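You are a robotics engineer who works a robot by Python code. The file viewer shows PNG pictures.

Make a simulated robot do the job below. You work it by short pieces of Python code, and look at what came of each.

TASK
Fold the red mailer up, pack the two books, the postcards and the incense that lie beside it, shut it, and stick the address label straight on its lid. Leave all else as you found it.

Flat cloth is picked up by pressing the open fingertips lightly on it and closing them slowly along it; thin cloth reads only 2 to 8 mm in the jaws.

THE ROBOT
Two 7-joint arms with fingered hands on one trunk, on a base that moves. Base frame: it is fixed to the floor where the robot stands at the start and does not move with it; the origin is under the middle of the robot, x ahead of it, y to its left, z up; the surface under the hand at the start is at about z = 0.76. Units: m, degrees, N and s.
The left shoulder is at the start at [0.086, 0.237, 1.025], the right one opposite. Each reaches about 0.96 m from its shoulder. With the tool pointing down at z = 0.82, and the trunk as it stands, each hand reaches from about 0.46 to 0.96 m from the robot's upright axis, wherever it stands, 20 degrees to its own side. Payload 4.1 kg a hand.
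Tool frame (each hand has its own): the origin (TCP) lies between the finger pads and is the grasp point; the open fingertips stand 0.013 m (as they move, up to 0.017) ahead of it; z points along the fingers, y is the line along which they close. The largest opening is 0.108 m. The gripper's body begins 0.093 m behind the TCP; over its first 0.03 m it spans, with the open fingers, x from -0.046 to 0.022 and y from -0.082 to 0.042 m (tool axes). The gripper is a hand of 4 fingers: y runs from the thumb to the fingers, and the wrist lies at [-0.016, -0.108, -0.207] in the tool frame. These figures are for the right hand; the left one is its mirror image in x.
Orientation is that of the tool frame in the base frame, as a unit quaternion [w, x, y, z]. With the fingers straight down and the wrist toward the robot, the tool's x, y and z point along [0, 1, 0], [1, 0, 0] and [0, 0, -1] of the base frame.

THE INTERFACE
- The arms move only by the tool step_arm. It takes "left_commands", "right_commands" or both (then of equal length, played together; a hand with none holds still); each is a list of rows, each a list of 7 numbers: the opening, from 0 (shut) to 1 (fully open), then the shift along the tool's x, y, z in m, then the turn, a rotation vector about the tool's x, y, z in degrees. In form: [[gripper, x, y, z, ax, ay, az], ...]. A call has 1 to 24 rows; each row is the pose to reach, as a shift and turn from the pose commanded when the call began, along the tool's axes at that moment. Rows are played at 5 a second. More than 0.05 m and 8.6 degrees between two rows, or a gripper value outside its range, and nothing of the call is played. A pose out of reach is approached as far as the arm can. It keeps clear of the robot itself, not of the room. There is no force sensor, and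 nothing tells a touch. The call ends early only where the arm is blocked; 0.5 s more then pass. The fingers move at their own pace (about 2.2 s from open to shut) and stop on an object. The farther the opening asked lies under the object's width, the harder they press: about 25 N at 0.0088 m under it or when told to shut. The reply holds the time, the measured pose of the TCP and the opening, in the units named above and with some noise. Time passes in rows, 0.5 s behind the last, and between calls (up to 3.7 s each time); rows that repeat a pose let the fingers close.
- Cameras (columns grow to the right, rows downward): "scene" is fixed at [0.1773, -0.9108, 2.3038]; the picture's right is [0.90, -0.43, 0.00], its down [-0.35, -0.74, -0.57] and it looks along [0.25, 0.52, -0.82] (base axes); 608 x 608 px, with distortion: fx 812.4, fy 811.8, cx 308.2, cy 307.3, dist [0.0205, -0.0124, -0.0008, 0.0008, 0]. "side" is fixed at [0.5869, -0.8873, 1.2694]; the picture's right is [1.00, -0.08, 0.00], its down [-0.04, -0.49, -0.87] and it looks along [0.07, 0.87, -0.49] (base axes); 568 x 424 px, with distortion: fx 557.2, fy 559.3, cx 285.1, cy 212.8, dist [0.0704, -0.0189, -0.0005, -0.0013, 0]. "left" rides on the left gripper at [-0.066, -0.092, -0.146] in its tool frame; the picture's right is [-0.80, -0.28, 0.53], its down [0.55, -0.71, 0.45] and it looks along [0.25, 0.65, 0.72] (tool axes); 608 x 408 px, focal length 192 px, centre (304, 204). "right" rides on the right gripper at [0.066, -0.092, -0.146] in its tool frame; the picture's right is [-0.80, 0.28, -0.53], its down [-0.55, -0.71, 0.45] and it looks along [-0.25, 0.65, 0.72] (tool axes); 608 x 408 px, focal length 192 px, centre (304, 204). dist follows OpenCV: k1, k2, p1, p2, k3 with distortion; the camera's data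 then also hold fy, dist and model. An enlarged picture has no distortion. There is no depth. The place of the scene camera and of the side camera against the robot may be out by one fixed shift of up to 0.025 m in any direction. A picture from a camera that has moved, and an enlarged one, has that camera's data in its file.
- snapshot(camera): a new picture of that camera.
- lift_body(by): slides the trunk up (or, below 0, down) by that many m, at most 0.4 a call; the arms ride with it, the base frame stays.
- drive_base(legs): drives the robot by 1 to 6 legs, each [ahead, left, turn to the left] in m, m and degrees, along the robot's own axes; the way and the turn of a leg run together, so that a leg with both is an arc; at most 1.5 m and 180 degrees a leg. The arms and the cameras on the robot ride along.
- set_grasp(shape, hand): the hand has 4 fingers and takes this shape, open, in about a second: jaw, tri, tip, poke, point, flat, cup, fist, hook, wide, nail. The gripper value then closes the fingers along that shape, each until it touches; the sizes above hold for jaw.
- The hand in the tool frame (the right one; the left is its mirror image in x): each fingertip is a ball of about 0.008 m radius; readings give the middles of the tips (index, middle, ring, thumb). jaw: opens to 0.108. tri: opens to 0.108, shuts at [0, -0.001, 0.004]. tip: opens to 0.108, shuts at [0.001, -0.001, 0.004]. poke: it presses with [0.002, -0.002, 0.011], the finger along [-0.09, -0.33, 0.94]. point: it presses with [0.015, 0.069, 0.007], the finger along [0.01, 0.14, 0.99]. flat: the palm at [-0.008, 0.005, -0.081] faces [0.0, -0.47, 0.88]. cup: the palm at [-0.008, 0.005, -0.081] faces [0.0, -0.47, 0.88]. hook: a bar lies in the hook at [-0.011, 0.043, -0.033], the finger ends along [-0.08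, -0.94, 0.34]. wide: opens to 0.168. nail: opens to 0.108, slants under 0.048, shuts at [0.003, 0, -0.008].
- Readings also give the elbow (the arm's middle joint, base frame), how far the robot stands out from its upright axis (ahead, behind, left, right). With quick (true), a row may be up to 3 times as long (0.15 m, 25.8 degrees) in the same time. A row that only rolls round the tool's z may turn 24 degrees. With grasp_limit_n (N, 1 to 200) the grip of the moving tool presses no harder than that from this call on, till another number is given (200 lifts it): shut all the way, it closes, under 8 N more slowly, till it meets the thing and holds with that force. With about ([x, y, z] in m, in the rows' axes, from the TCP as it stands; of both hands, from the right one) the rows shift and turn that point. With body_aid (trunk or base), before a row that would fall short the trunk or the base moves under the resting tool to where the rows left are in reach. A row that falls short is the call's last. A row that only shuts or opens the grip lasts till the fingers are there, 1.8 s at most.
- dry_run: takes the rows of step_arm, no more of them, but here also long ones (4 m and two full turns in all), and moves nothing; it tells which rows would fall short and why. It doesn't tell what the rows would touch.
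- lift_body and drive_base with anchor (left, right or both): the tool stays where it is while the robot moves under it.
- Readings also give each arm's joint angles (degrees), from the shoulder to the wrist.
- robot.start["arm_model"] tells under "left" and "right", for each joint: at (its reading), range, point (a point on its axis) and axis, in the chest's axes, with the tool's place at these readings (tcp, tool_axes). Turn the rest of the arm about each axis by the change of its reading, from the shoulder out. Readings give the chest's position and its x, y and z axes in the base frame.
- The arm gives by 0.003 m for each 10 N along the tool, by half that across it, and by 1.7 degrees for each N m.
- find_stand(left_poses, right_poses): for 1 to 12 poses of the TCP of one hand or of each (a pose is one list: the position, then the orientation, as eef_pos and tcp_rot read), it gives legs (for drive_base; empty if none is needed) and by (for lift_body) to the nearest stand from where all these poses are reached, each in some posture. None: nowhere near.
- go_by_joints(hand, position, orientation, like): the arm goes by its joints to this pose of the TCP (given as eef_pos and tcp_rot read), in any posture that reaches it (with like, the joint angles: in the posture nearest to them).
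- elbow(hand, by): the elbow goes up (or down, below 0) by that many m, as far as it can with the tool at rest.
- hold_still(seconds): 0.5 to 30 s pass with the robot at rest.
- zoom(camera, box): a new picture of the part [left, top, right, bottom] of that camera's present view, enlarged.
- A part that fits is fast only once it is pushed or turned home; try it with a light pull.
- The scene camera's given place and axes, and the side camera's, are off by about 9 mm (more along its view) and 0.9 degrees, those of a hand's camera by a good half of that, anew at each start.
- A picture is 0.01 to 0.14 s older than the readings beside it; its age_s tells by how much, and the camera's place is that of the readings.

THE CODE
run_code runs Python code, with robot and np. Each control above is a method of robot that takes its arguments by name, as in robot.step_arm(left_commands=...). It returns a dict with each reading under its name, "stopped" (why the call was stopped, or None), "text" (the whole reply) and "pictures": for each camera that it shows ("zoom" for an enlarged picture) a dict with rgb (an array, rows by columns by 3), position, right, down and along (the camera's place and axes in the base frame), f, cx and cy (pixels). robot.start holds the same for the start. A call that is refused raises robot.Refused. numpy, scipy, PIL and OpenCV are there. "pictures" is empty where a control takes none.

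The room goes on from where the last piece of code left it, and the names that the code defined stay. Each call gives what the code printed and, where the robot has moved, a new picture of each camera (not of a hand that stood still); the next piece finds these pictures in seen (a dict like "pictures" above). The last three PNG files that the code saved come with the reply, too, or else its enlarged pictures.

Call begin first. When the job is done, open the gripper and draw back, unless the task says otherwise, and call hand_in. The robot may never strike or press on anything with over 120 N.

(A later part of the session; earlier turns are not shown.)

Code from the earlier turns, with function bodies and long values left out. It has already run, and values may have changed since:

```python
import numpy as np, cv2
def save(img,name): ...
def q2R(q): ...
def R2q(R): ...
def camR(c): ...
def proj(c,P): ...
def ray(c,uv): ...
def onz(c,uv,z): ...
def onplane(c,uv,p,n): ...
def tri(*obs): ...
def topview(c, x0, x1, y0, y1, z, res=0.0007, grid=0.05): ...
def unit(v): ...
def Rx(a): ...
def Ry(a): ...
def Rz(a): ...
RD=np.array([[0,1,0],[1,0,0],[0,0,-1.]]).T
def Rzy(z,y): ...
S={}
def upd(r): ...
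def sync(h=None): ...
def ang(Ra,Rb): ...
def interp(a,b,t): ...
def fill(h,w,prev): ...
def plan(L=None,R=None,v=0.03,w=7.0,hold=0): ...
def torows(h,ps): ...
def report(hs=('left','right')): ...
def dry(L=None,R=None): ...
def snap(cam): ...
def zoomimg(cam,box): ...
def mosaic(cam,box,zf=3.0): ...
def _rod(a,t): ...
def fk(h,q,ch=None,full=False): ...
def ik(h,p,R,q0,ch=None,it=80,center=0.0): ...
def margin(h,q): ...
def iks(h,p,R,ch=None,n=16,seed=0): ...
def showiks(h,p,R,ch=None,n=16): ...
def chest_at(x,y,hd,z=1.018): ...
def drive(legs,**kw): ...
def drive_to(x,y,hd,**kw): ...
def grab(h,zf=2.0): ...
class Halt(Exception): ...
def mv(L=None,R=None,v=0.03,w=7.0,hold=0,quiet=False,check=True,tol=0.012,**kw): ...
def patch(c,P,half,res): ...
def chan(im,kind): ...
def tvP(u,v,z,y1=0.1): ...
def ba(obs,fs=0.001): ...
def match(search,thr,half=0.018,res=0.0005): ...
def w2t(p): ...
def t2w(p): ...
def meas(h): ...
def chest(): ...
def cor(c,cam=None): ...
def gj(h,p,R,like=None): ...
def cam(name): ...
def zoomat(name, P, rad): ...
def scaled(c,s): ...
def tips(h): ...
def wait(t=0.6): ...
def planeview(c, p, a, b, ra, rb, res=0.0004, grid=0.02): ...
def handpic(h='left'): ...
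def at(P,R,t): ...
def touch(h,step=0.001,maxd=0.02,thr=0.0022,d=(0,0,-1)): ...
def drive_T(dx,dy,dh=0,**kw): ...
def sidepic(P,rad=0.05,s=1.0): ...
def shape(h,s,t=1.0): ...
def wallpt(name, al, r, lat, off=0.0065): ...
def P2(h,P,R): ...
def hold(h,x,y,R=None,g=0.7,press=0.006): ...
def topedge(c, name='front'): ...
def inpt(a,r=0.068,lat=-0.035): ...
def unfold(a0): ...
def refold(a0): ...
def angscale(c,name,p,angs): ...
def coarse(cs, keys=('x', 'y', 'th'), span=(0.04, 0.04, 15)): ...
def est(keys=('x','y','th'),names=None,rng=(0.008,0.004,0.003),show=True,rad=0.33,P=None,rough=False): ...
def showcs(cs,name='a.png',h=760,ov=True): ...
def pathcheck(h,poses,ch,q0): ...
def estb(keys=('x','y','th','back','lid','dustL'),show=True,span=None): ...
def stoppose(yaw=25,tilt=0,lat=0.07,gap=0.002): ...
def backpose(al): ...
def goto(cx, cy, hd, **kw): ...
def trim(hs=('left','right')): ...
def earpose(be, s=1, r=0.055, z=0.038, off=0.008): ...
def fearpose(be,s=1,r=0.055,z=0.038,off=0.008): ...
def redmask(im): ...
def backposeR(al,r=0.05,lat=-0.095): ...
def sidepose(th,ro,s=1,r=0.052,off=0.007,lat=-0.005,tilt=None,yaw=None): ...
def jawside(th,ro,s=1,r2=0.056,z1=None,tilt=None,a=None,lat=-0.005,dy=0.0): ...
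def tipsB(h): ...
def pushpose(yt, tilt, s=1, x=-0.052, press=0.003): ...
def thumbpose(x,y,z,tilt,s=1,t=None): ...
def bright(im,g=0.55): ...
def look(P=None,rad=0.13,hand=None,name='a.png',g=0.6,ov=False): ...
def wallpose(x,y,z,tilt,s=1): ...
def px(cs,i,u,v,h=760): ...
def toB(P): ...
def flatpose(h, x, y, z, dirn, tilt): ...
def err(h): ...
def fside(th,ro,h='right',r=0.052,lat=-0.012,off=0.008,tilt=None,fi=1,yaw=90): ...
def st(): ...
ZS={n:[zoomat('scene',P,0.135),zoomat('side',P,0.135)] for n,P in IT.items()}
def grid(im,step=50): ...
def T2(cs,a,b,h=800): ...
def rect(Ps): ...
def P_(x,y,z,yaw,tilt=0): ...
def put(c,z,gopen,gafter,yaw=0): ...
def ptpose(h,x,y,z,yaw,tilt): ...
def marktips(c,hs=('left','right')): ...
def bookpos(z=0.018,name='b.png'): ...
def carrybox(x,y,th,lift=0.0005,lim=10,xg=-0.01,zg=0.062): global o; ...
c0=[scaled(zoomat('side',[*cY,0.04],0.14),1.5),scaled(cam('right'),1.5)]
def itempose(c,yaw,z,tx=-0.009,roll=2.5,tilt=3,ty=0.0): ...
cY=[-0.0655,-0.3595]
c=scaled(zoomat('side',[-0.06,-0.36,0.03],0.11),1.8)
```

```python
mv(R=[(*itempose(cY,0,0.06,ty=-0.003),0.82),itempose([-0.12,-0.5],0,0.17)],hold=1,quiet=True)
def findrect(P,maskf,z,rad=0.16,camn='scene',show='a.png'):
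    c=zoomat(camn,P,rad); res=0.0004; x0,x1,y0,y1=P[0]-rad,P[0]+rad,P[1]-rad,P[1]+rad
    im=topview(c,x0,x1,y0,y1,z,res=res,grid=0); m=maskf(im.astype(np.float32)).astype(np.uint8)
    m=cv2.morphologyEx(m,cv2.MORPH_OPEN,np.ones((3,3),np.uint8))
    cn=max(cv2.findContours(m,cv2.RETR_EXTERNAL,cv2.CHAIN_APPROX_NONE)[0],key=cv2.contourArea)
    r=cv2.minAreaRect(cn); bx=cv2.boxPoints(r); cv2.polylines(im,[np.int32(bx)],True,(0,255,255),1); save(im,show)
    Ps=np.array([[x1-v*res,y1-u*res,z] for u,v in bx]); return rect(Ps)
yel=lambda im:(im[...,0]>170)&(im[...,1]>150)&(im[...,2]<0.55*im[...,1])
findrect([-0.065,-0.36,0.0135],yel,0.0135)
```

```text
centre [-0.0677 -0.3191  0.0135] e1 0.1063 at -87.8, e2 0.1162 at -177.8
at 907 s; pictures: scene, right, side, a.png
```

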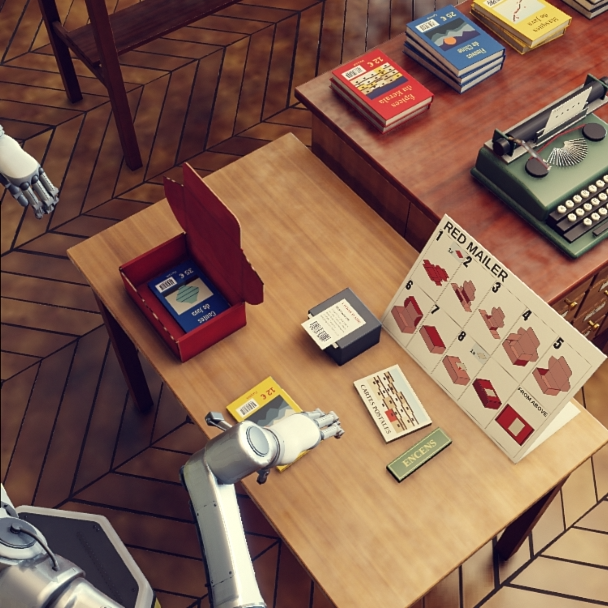

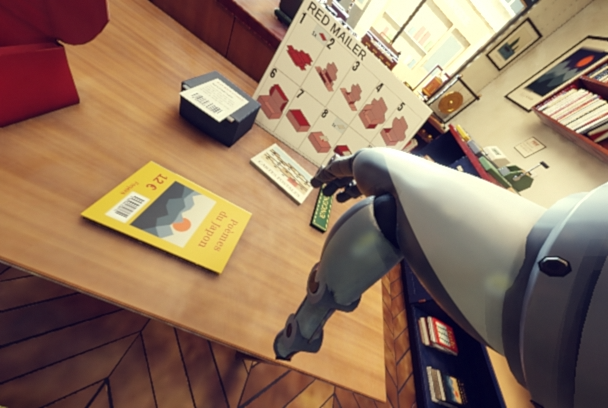

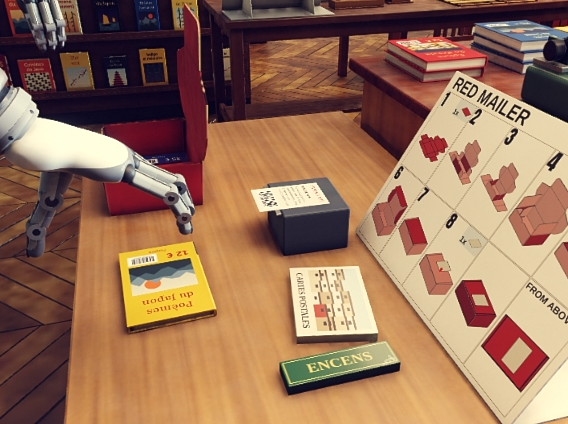

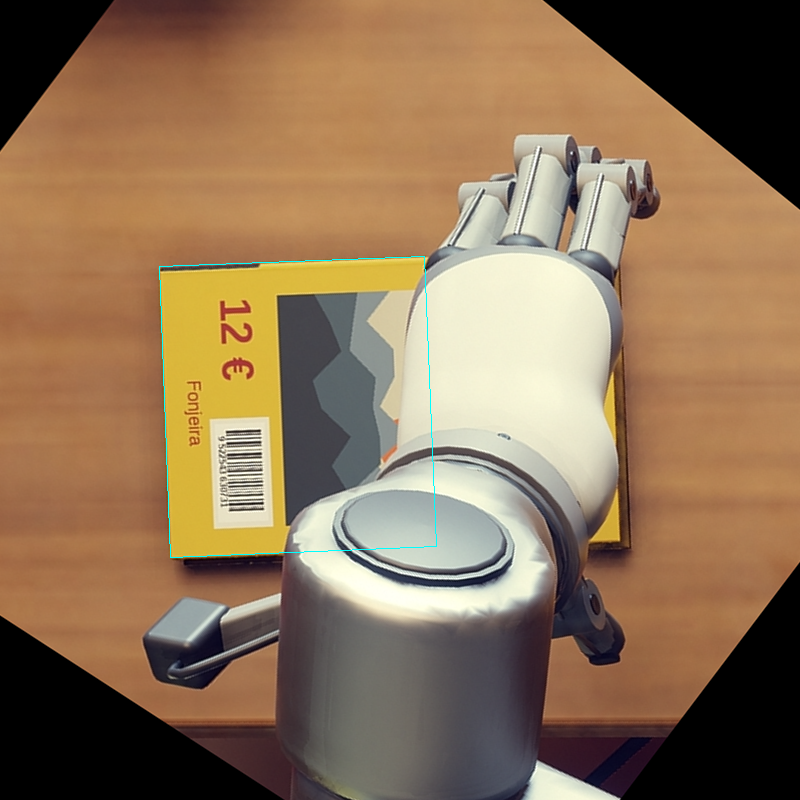

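```python
cY=[-0.0665,-0.3575]
kw=dict(tilt=2,ty=-0.002)
mv(R=[itempose(cY,2.2,0.09,**kw),itempose(cY,2.2,0.025,**kw)],hold=1,quiet=True)
mv(R=[(*itempose(cY,2.2,0.0045,**kw),0.78)],v=0.004,hold=3,quiet=True); print(err('right'),tips('right')[:,2])
mv(R=[(None,None,0.55)],hold=5,quiet=True,grasp_limit_n=13); print(err('right'),tips('right')[:,2],S['right_fingertips'])
mv(R=[itempose(cY,2.2,0.001,**kw)],v=0.002,hold=2,quiet=True); print(err('right'),tips('right')[:,2])
mv(R=[itempose(cY,2.2,0.020,**kw)],v=0.004,hold=3); print(S['right_fingertips'])
c=scaled(zoomat('side',[-0.06,-0.36,0.03],0.11),1.8); save(marktips(c,['right'])['rgb'],'a.png')
```

```text
[-0.9  1.8  1.4] [0.0134 0.0119 0.0158 0.007 ]
[-0.3  3.1  2.5] [0.0068 0.0066 0.0091 0.0044] [[0.0091, 0.0632, 0.0034], [-0.0103, 0.0633, 0.0027], [-0.0265, 0.0631, -0.0006], [-0.009, -0.0672, 0.0003]]
[1.1 2.6 3.8] [0.0048 0.0043 0.0069 0.0034]
  right p [-0.0647 -0.3482  0.0206] err mm [0.2 0.2 0.1] rot err 0.3 w 0.1133 q [47.4, 49.4, -62.2, 120.6, 26.2, -78.9, 77.5]
[[0.0088, 0.0608, 0.0033], [-0.0094, 0.0614, 0.0035], [-0.0273, 0.0617, 0.0003], [-0.0082, -0.0677, -0.0008]]
at 917 s; pictures: scene, right, side, a.png
```

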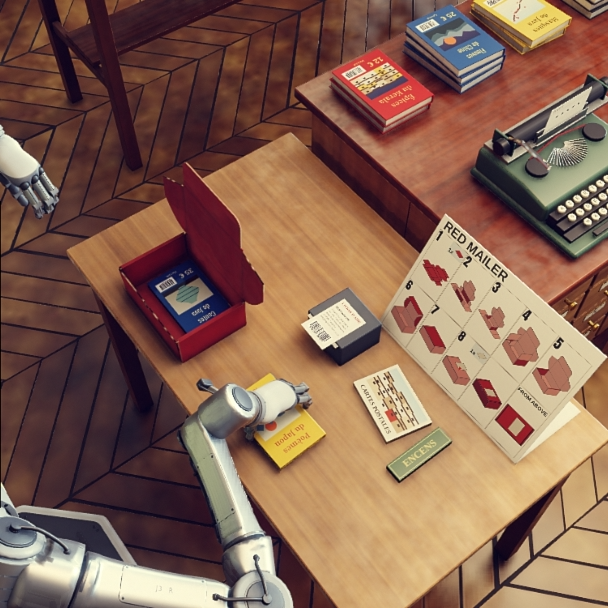

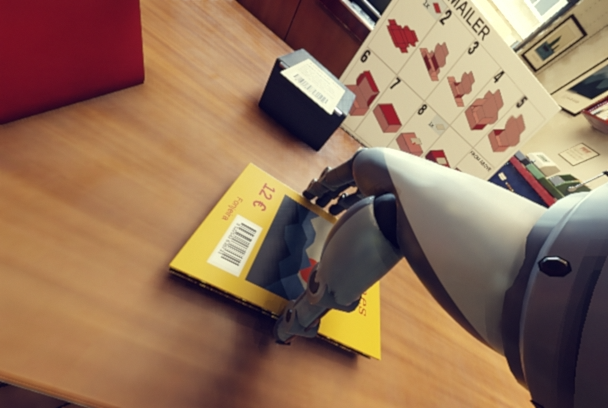

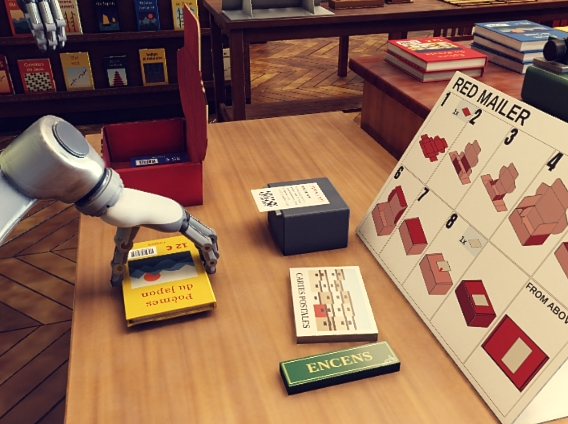

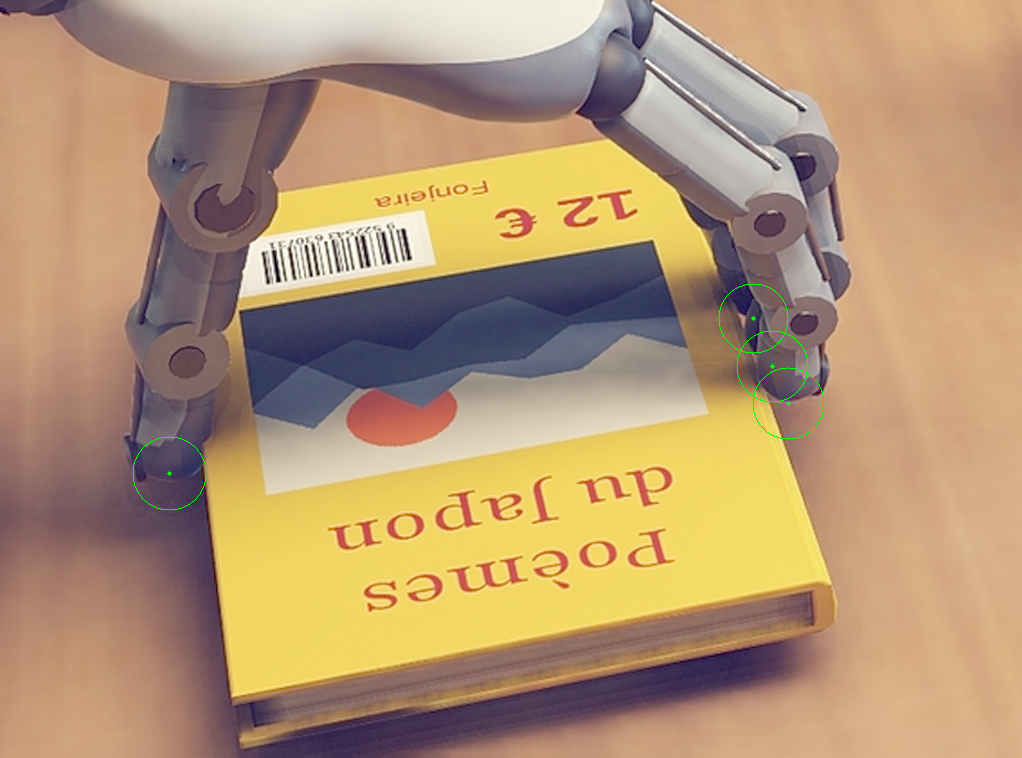

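```python
yw=B['th']
mv(R=[itempose([-0.066,-0.25],yw,0.025,**kw),itempose([-0.066,-0.235],yw,0.103,**kw),itempose([-0.064,-0.05],yw,0.103,**kw),itempose([-0.0595,0.0],yw,0.103,**kw)],v=0.02,hold=1,quiet=True); print(S['right_fingertips'])
mv(R=[itempose([-0.0595,0.0],yw,0.026,**kw)],v=0.01,hold=1,quiet=True); print(err('right'),S['right_fingertips'])
mv(R=[itempose([-0.0595,0.0],yw,0.018,**kw)],v=0.003,hold=1,quiet=True); print(err('right'),S['right_fingertips'])
cs=look(P=bp(0,0,0.05),rad=0.17,g=0.7,hand=['right'],ov=False)
```

```text
[[0.0088, 0.0608, 0.0033], [-0.0094, 0.0614, 0.0035], [-0.0273, 0.0617, 0.0003], [-0.0082, -0.0677, -0.0008]]
[0.5 2.6 8.8] [[0.0089, 0.0513, 0.0055], [-0.0094, 0.059, 0.0034], [-0.028, 0.058, 0.0018], [-0.0076, -0.0555, 0.0027]]
STOPPED: None
  right p [-0.057   0.0122  0.033 ] err mm [ 0.5  3.2 14.5] rot err 1.3 w 0.0975 q [72.1, 2.3, -76.3, 80.5, 28.1, -86.9, 93.9]
Traceback (most recent call last):
  File "code144", line 4, in <module>
    mv(R=[itempose([-0.0595,0.0],yw,0.018,**kw)],v=0.003,hold=1,quiet=True); print(err('right'),S['right_fingertips'])
    ~~^^^^^^^^^^^^^^^^^^^^^^^^^^^^^^^^^^^^^^^^^^^^^^^^^^^^^^^^^^^^^^^^^^^^^
Halt: stopped
at 925 s; pictures: scene, right, side
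```

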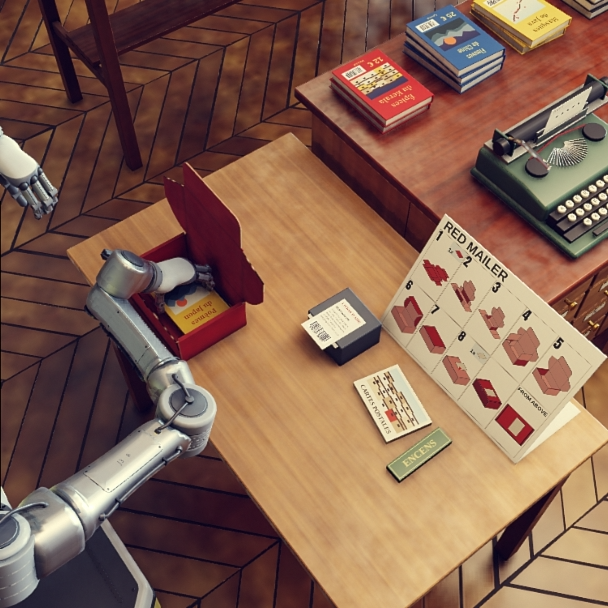

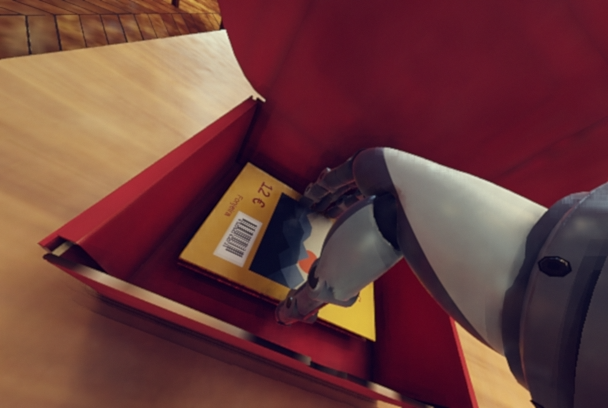

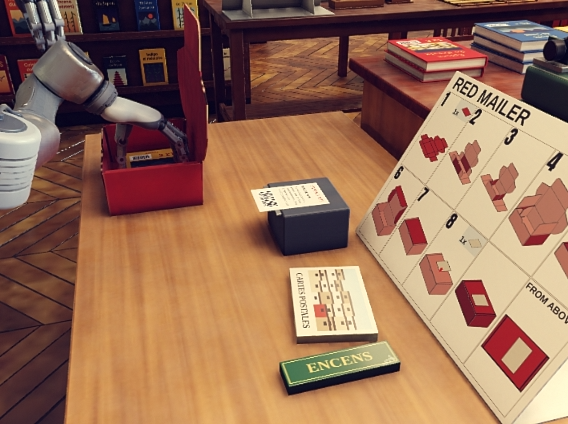

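```python
mv(R=[itempose([-0.0595,0.0],yw,0.045,**kw)],v=0.005,hold=1,quiet=True)
mv(R=[itempose([-0.062,0.0],yw,0.125,**kw),itempose([-0.07,-0.36],yw,0.14,**kw)],v=0.025,hold=1,grasp_limit_n=200)
cs=estb(keys=('x','y','th','back','lid','front')); o=bR(np.eye(3))
bookpos(0.029)
```

```text
STOPPED: None
  right p [-0.0644 -0.3533  0.1247] err mm [  3.6  -2.3 -15.8] rot err 1.5 w 0.092 q [57.0, 53.1, -56.3, 126.1, 40.8, -88.8, 79.1]
Traceback (most recent call last):
  File "code145", line 2, in <module>
    mv(R=[itempose([-0.062,0.0],yw,0.125,**kw),itempose([-0.07,-0.36],yw,0.14,**kw)],v=0.025,hold=1,grasp_limit_n=200)
    ~~^^^^^^^^^^^^^^^^^^^^^^^^^^^^^^^^^^^^^^^^^^^^^^^^^^^^^^^^^^^^^^^^^^^^^^^^^^^^^^^^^^^^^^^^^^^^^^^^^^^^^^^^^^^^^^^^
Halt: stopped
at 931 s; pictures: scene, right, side
```

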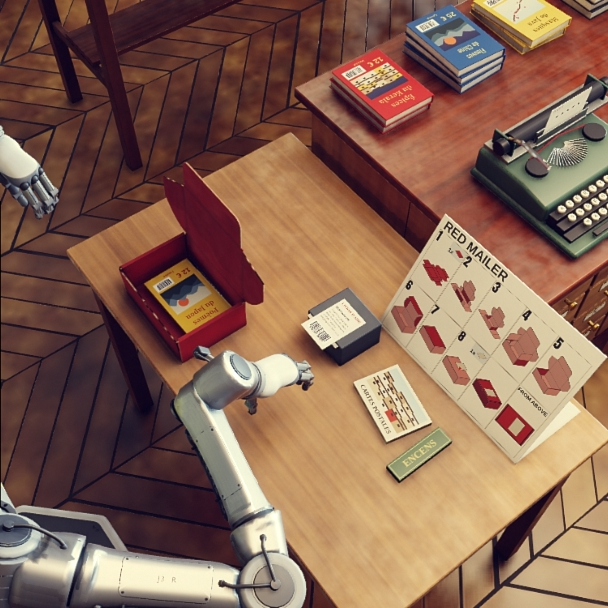

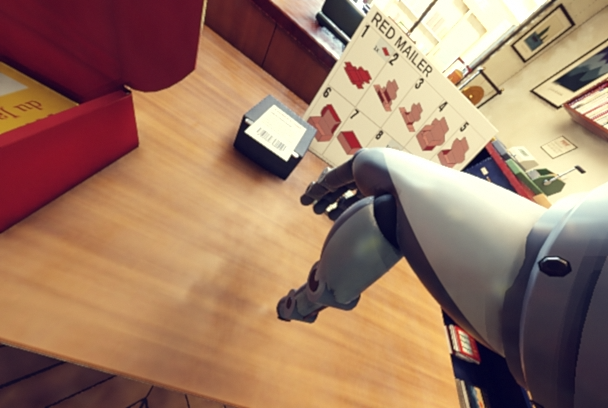

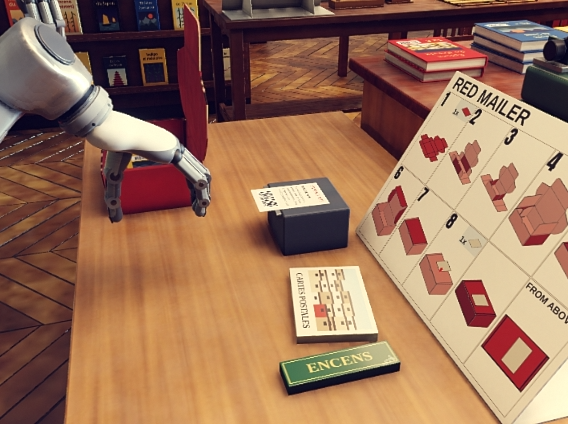

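```python
trim(['right'])
mv(R=[itempose([-0.09,-0.45],0,0.16,**kw)],hold=1)
cs=estb(keys=('x','y','th','back','lid','front')); o=bR(np.eye(3))
bookpos(0.029)
```

```text
right p [-0.0885 -0.4396  0.1613] err mm [-0.5  1.4  0.8] rot err 0.3 w 0.092 q [51.4, 67.6, -48.2, 133.3, 46.7, -83.1, 74.1]
{'x': -0.0554, 'y': 0.001, 'th': -0.3, 'back': 87.2, 'lid': -0.4, 'front': 84.8} 947 med 0.61 mm
at 934 s; pictures: scene, right, side, a.png, b.png
```

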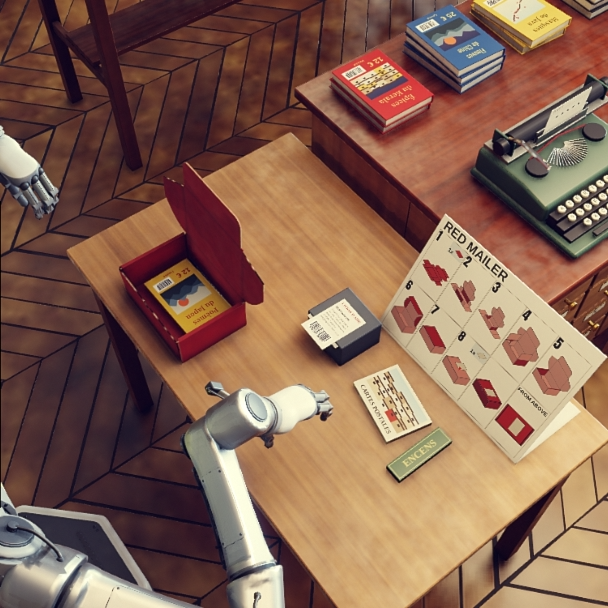

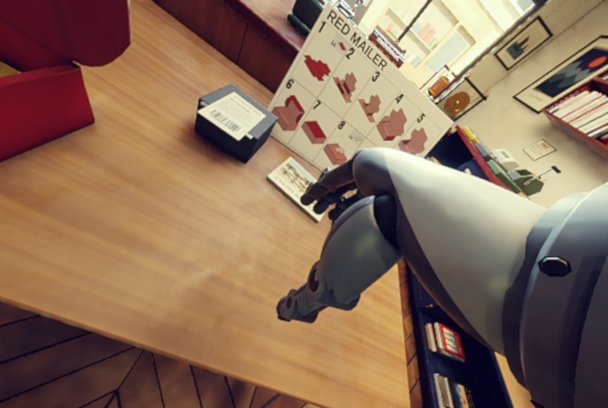

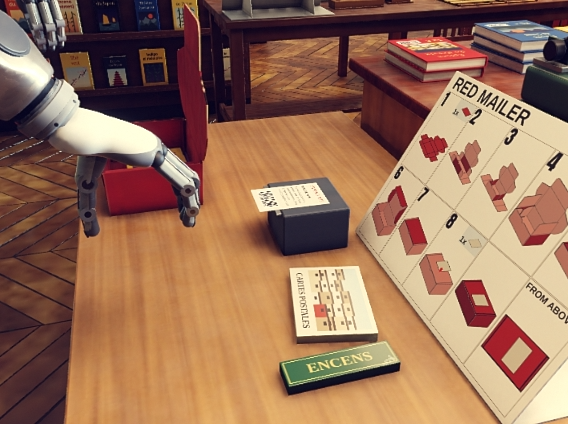

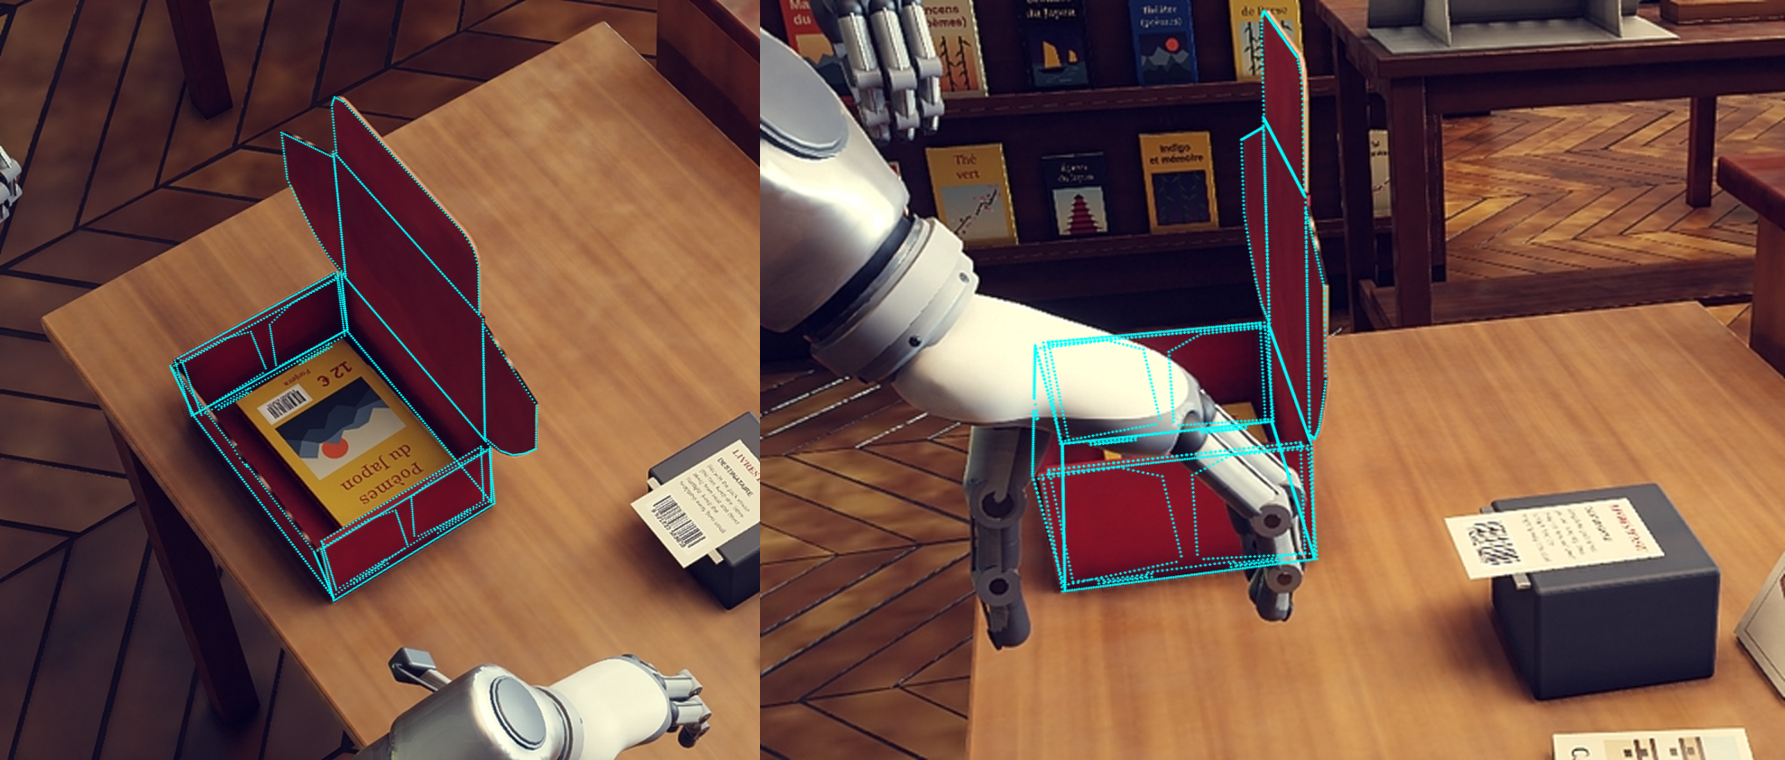

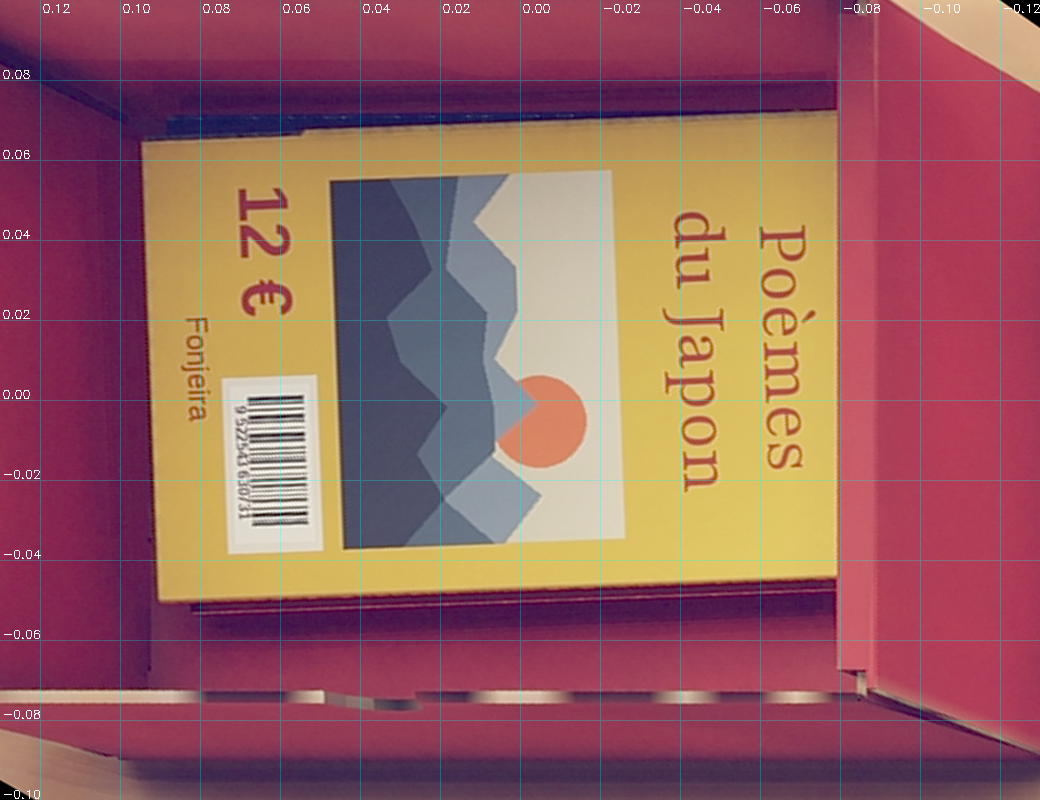

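```python
Z=ZS['post']; print('board foot',onz(*px(Z,0,410,0,800),0.002),onz(*px(Z,0,800,405,800),0.002))
cP=[0.1513,-0.4660]; kp=dict(tilt=1,ty=-0.001)
mv(R=[(*itempose([0.1,-0.47],-12.8,0.13,**kp),0.73),itempose(cP,-12.8,0.10,**kp),itempose(cP,-12.8,0.03,**kp)],hold=1,quiet=True)
mv(R=[itempose(cP,-12.8,0.0062,**kp)],v=0.004,hold=2,quiet=True); print(err('right'),tips('right'))
mv(R=[(None,None,0.48)],hold=5,quiet=True,grasp_limit_n=13); print(err('right'),tips('right')[:,2],S['right_fingertips'])
mv(R=[itempose(cP,-12.8,0.002,**kp)],v=0.002,hold=2,quiet=True); print(err('right'),tips('right')[:,2])
mv(R=[itempose(cP,-12.8,0.022,**kp)],v=0.004,hold=3); print(S['right_fingertips'])
c=scaled(zoomat('side',[*cP,0.03],0.11),1.8); save(marktips(c,['right'])['rgb'],'a.png')
```

```text
board foot [ 0.2605 -0.3478  0.002 ] [ 0.2605 -0.5506  0.002 ]
[0.1 1.2 2.4] [[ 0.2239 -0.4632  0.0109]
 [ 0.2188 -0.4815  0.0102]
 [ 0.2168 -0.4986  0.0129]
 [ 0.0858 -0.4499  0.0087]]
[-0.   0.1  3.1] [0.007  0.006  0.0095 0.0062] [[0.0081, 0.055, 0.0039], [-0.0099, 0.0559, 0.0041], [-0.0288, 0.0565, -0.0001], [-0.008, -0.0629, 0.0022]]
[ 1.2 -0.1  7.4] [0.0066 0.0063 0.0098 0.0064]
  right p [ 0.1537 -0.4585  0.0254] err mm [-0.5 -1.   3. ] rot err 0.4 w 0.1014 q [60.5, 40.1, -58.7, 71.8, 39.0, -63.2, 62.4]
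[[0.0081, 0.054, 0.0039], [-0.0104, 0.0546, 0.0047], [-0.0265, 0.0554, -0.0004], [-0.0078, -0.063, 0.0006]]
at 945 s; pictures: scene, right, side, a.png
```

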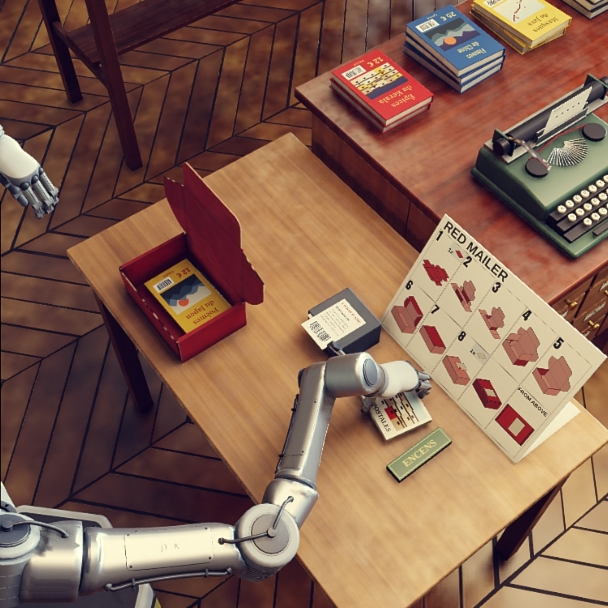

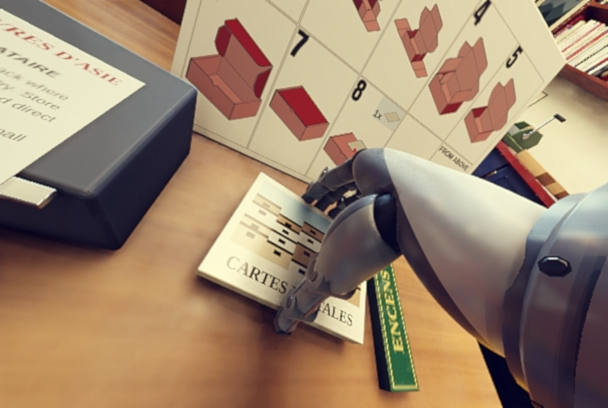

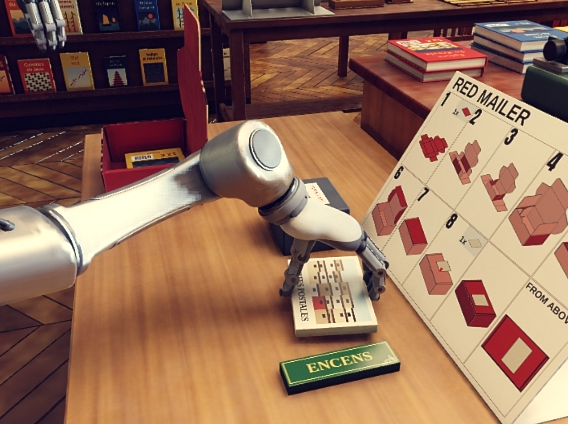

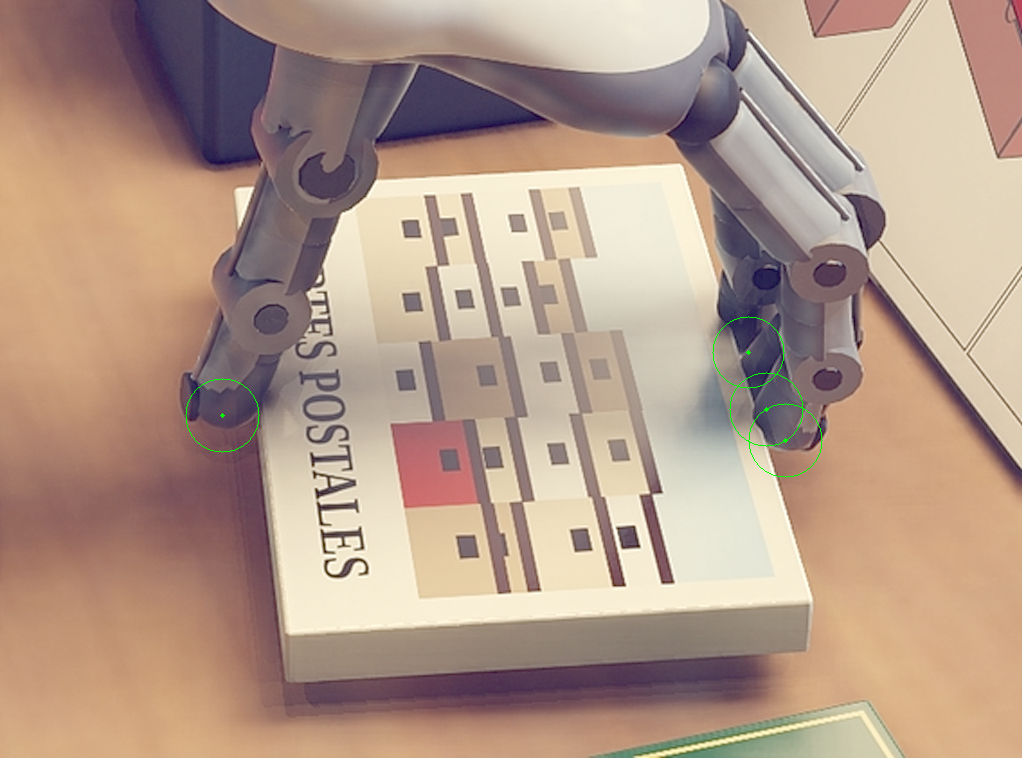

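```python
mv(R=[itempose([0.05,-0.45],-8,0.022,**kp),itempose([-0.06,-0.38],0,0.02,**kp),itempose([-0.06,-0.30],0,0.016,**kp)],v=0.02,hold=1,quiet=True); print(S['right_fingertips'])
cP=[-0.06,-0.30]
mv(R=[itempose(cP,0,0.008,**kp)],v=0.003,hold=1,quiet=True); print(err('right'),tips('right')[:,2])
mv(R=[(None,None,0.48)],hold=2,quiet=True,grasp_limit_n=2.5)
kp2=dict(tilt=1.5,ty=-0.001,roll=4)
mv(R=[itempose(cP,0,0.0015,**kp2)],v=0.0015,hold=3,quiet=True); print(err('right'),tips('right')[:,2],S['right_fingertips'])
mv(R=[itempose(cP,0,0.0035,**kp2)],v=0.002,hold=1,quiet=True)
mv(R=[(None,None,0.48)],hold=4,quiet=True,grasp_limit_n=13); print(err('right'),tips('right')[:,2],S['right_fingertips'])
mv(R=[itempose(cP,0,0.02,**kp2)],v=0.003,hold=3); print(S['right_fingertips'])
c=scaled(zoomat('side',[*cP,0.03],0.11),1.8); save(marktips(c,['right'])['rgb'],'a.png')
```

```text
[[0.0092, 0.0535, 0.0043], [-0.0104, 0.0546, 0.0047], [-0.0265, 0.0554, -0.0004], [-0.0078, -0.063, 0.0006]]
[-0.3  0.9  2.5] [0.0076 0.0059 0.0107 0.0092]
[-0.1  0.5  5.1] [0.0051 0.0045 0.0066 0.0035] [[0.0087, 0.0548, 0.0043], [-0.0104, 0.0551, 0.0036], [-0.0265, 0.0553, 0.0004], [-0.0077, -0.0643, 0.0016]]
[0.2 0.3 3.4] [0.0054 0.0048 0.0078 0.0038] [[0.0089, 0.0535, 0.0043], [-0.0104, 0.0551, 0.0036], [-0.0269, 0.0551, -0.0006], [-0.0075, -0.0629, 0.0016]]
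  right p [-0.0593 -0.2902  0.0238] err mm [-0.3  0.8  3.1] rot err 0.3 w 0.1023 q [50.3, 41.3, -63.4, 117.1, 25.1, -84.2, 81.5]
[[0.0088, 0.0542, 0.005], [-0.0104, 0.0551, 0.0036], [-0.027, 0.0552, -0.0002], [-0.0075, -0.0629, 0.0016]]
at 959 s; pictures: scene, right, side, a.png
```

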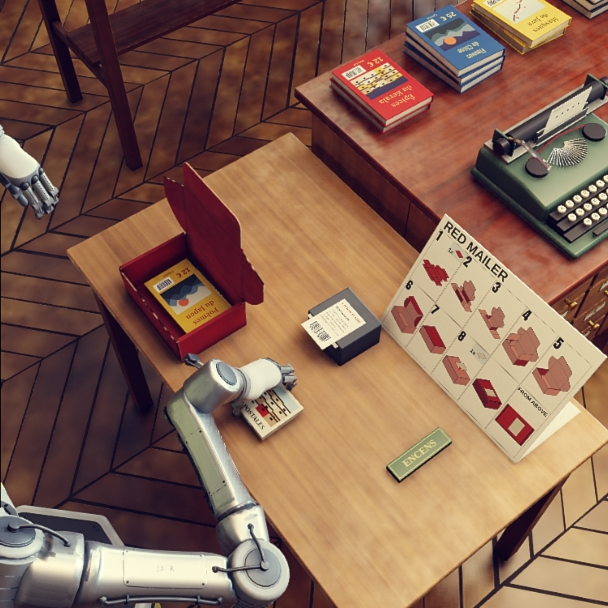

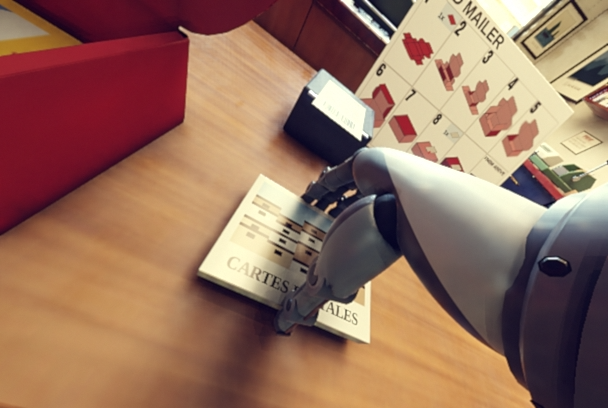

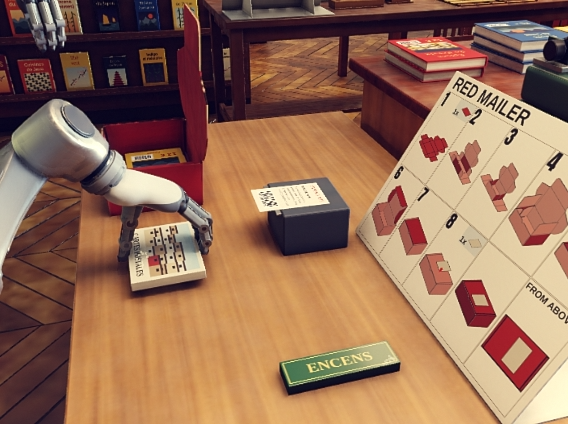

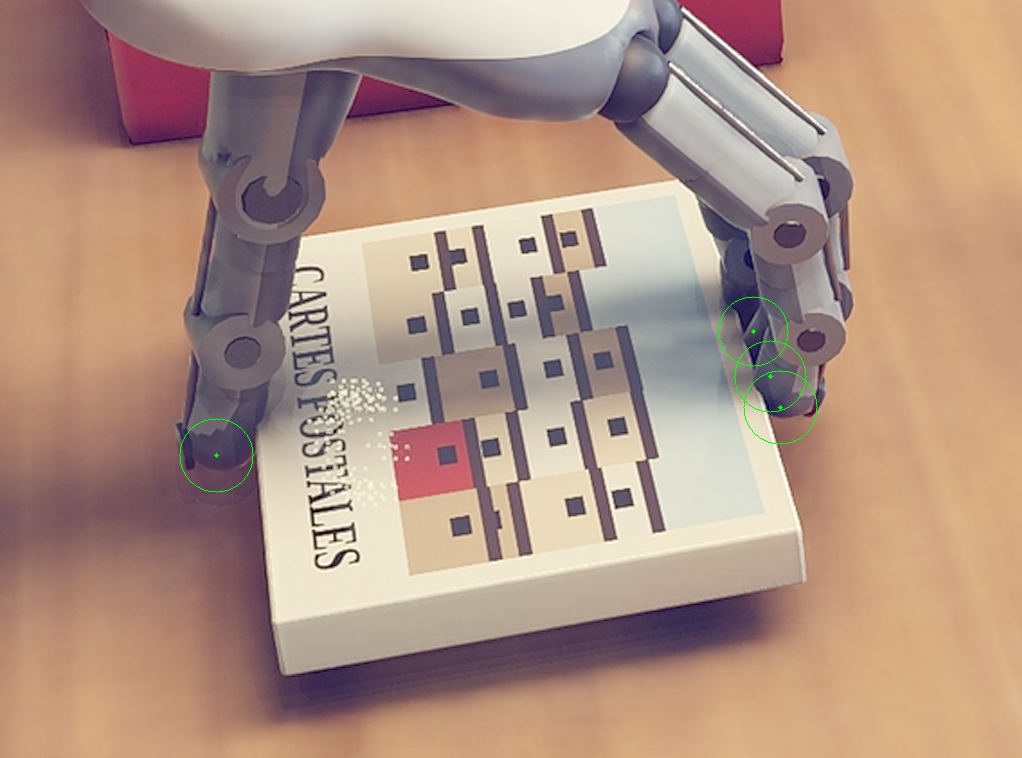

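```python
yw=B['th']; cc=[-0.0595,0.0]
mv(R=[itempose([-0.064,-0.225],yw,0.025,**kp2),itempose([-0.064,-0.22],yw,0.10,**kp2),itempose([-0.064,-0.05],yw,0.10,**kp2),itempose(cc,yw,0.10,**kp2)],v=0.02,hold=1,quiet=True); print(S['right_fingertips'])
for z in (0.08,0.06,0.045,0.036,0.031):
    mv(R=[itempose(cc,yw,z,**kp2)],v=0.006,hold=1,quiet=True); t=np.array(S['right_fingertips']); print(z,err('right'),t[:,1],t[:,2])
    if t[1,1]-t[3,1]<0.112 or err('right')[2]>7: print('slip/contact'); break
cs=look(P=bp(0,0,0.05),rad=0.17,g=0.7,hand=['right'],ov=False)
```

```text
[[0.0088, 0.0542, 0.005], [-0.01, 0.055, 0.005], [-0.0285, 0.055, 0.0005], [-0.0075, -0.0629, 0.0016]]
0.08 [ 1.1 -0.4  1.2] [ 0.0535  0.055   0.055  -0.0629] [0.0055 0.005  0.0005 0.0016]
0.06 [0.8 1.5 1.2] [ 0.0535  0.055   0.0557 -0.0629] [0.0055 0.005  0.0001 0.0016]
0.045 [0.7 2.  1.9] [ 0.0535  0.055   0.0557 -0.0629] [0.0055 0.005  0.0001 0.0016]
0.036 [0.9 0.9 3.1] [ 0.0535  0.055   0.0555 -0.0629] [0.0055 0.005  0.0012 0.0016]
0.031 [0.8 0.1 6.3] [ 0.0535  0.0544  0.055  -0.0637] [ 0.0055  0.005  -0.0005  0.0009]
at 970 s; pictures: scene, right, side, a.png, b.png
```

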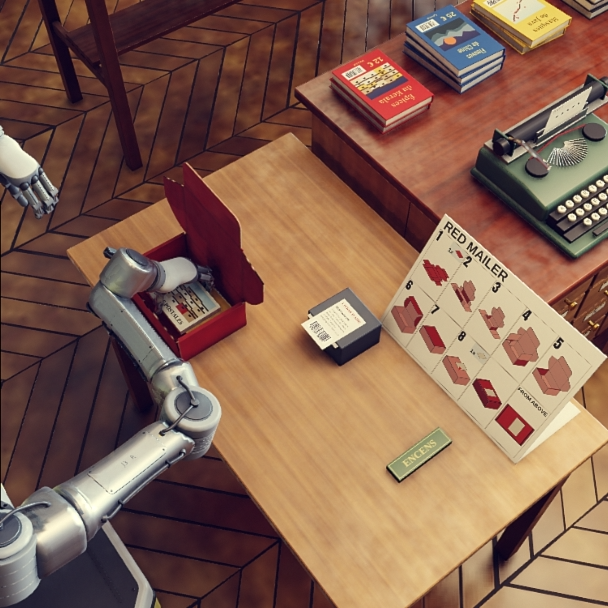

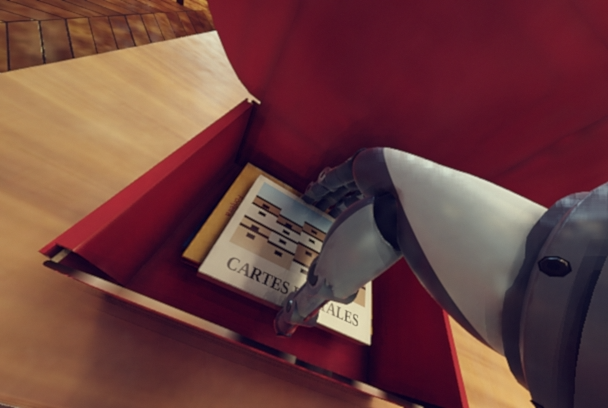

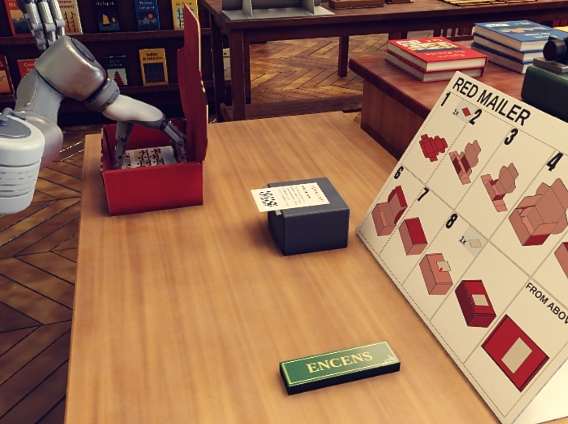

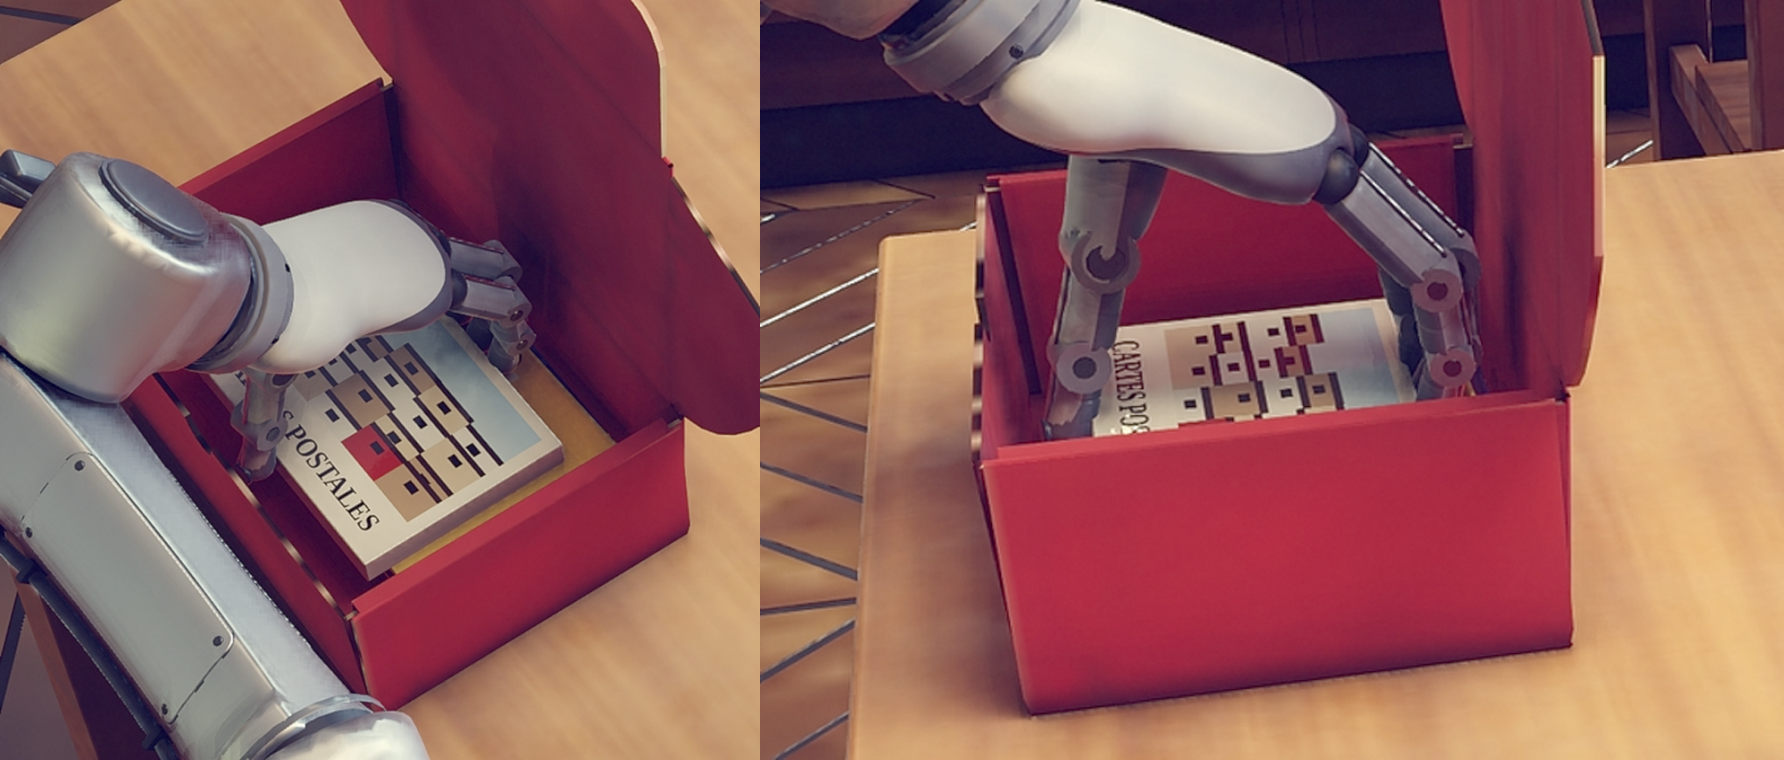

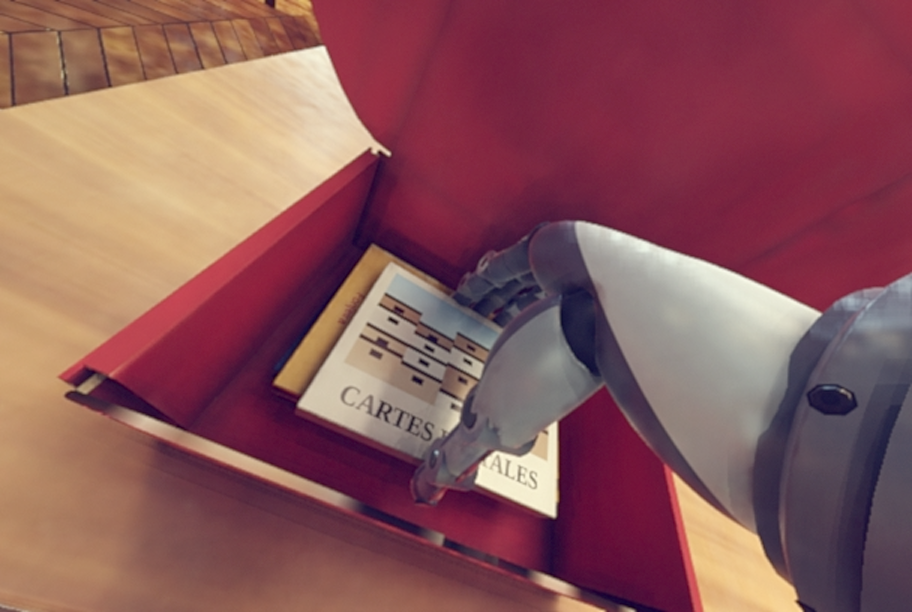

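```python
mv(R=[itempose(cc,yw,0.034,**kp2)],v=0.003,quiet=True)
mv(R=[(None,None,0.665)],hold=3,quiet=True)
mv(R=[itempose([cc[0]-0.0035,0],yw,0.035,**kp2)],v=0.002,hold=2,quiet=True); print(S['right_fingertips'])
mv(R=[itempose([cc[0]-0.0035,0],yw,0.06,**kp2)],v=0.005,quiet=True)
mv(R=[itempose([-0.064,0.0],yw,0.125,**kp2),itempose([-0.07,-0.3],yw,0.14,**kp2),P_(-0.08,-0.42,0.15,60)],v=0.025,hold=1,grasp_limit_n=200)
shape('right','jaw')
cs=estb(keys=('x','y','th','back','lid','front')); o=bR(np.eye(3))
bookpos(0.045)
cI=[0.1199,-0.5856]
W=[P_(0.05,-0.55,0.12,90),P_(0.12,-0.586,0.1,90),P_(0.12,-0.586,0.005,90),P_(-0.05,-0.4,0.1,45),P_(-0.06,-0.25,0.12,0),P_(-0.055,0,0.12,0),P_(-0.055,0,0.05,0)]
for cx,cy,hd in[(-0.6,-0.25,0),(-0.58,-0.2,0),(-0.58,-0.25,-8),(-0.62,-0.3,0),(-0.6,-0.2,-10)]:
    ch=(np.array([cx,cy,0.339]),Rz(hd)); print(cx,cy,hd,pathcheck('right',W,ch,S['right_joint angles']))
```

```text
[[0.0096, 0.0598, 0.0046], [-0.0095, 0.0593, 0.0042], [-0.0286, 0.0595, 0.0013], [-0.0078, -0.0649, -0.0002]]
  right p [-0.0822 -0.4183  0.1509] err mm [-2.2  1.7  0.9] rot err 0.2 w 0.1092 q [58.6, 71.0, -50.4, 118.8, 89.0, -58.2, -0.8]
right jaw None 0.1055 [[0.0093, 0.0621, 0.0038], [-0.0096, 0.0619, 0.004], [-0.0277, 0.0615, 0.0016], [-0.0061, -0.0609, 0.002]]
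{'x': -0.0555, 'y': 0.0004, 'th': -0.4, 'back': 87.2, 'lid': -0.5, 'front': 85.0} 941 med 0.57 mm
-0.6 -0.25 0 ([37, 30, 33, 11, 13, 27, 24], array([ 96.,   1., -96.,  90.,  55., -80., 118.]))
-0.58 -0.2 0 ([36, 28, 31, 8, 5, 34, 31], array([ 96.,   8., -98., 103.,  53., -82., 123.]))
-0.58 -0.25 -8 ([37, 29, 32, 14, 16, 19, 15], array([100.,  -8., -96.,  86.,  57., -78., 116.]))
-0.62 -0.3 0 ([39, 31, 34, 16, 21, 19, 16], array([ 97.,  -7., -95.,  75.,  58., -77., 111.]))
-0.6 -0.2 -10 ([32, -1, -1, -1, -1, -1, -1], array([ 100.,  -21., -145.,    4.,  162.,  -66.,   30.]))
at 983 s; pictures: scene, right, side, a.png, b.png
```

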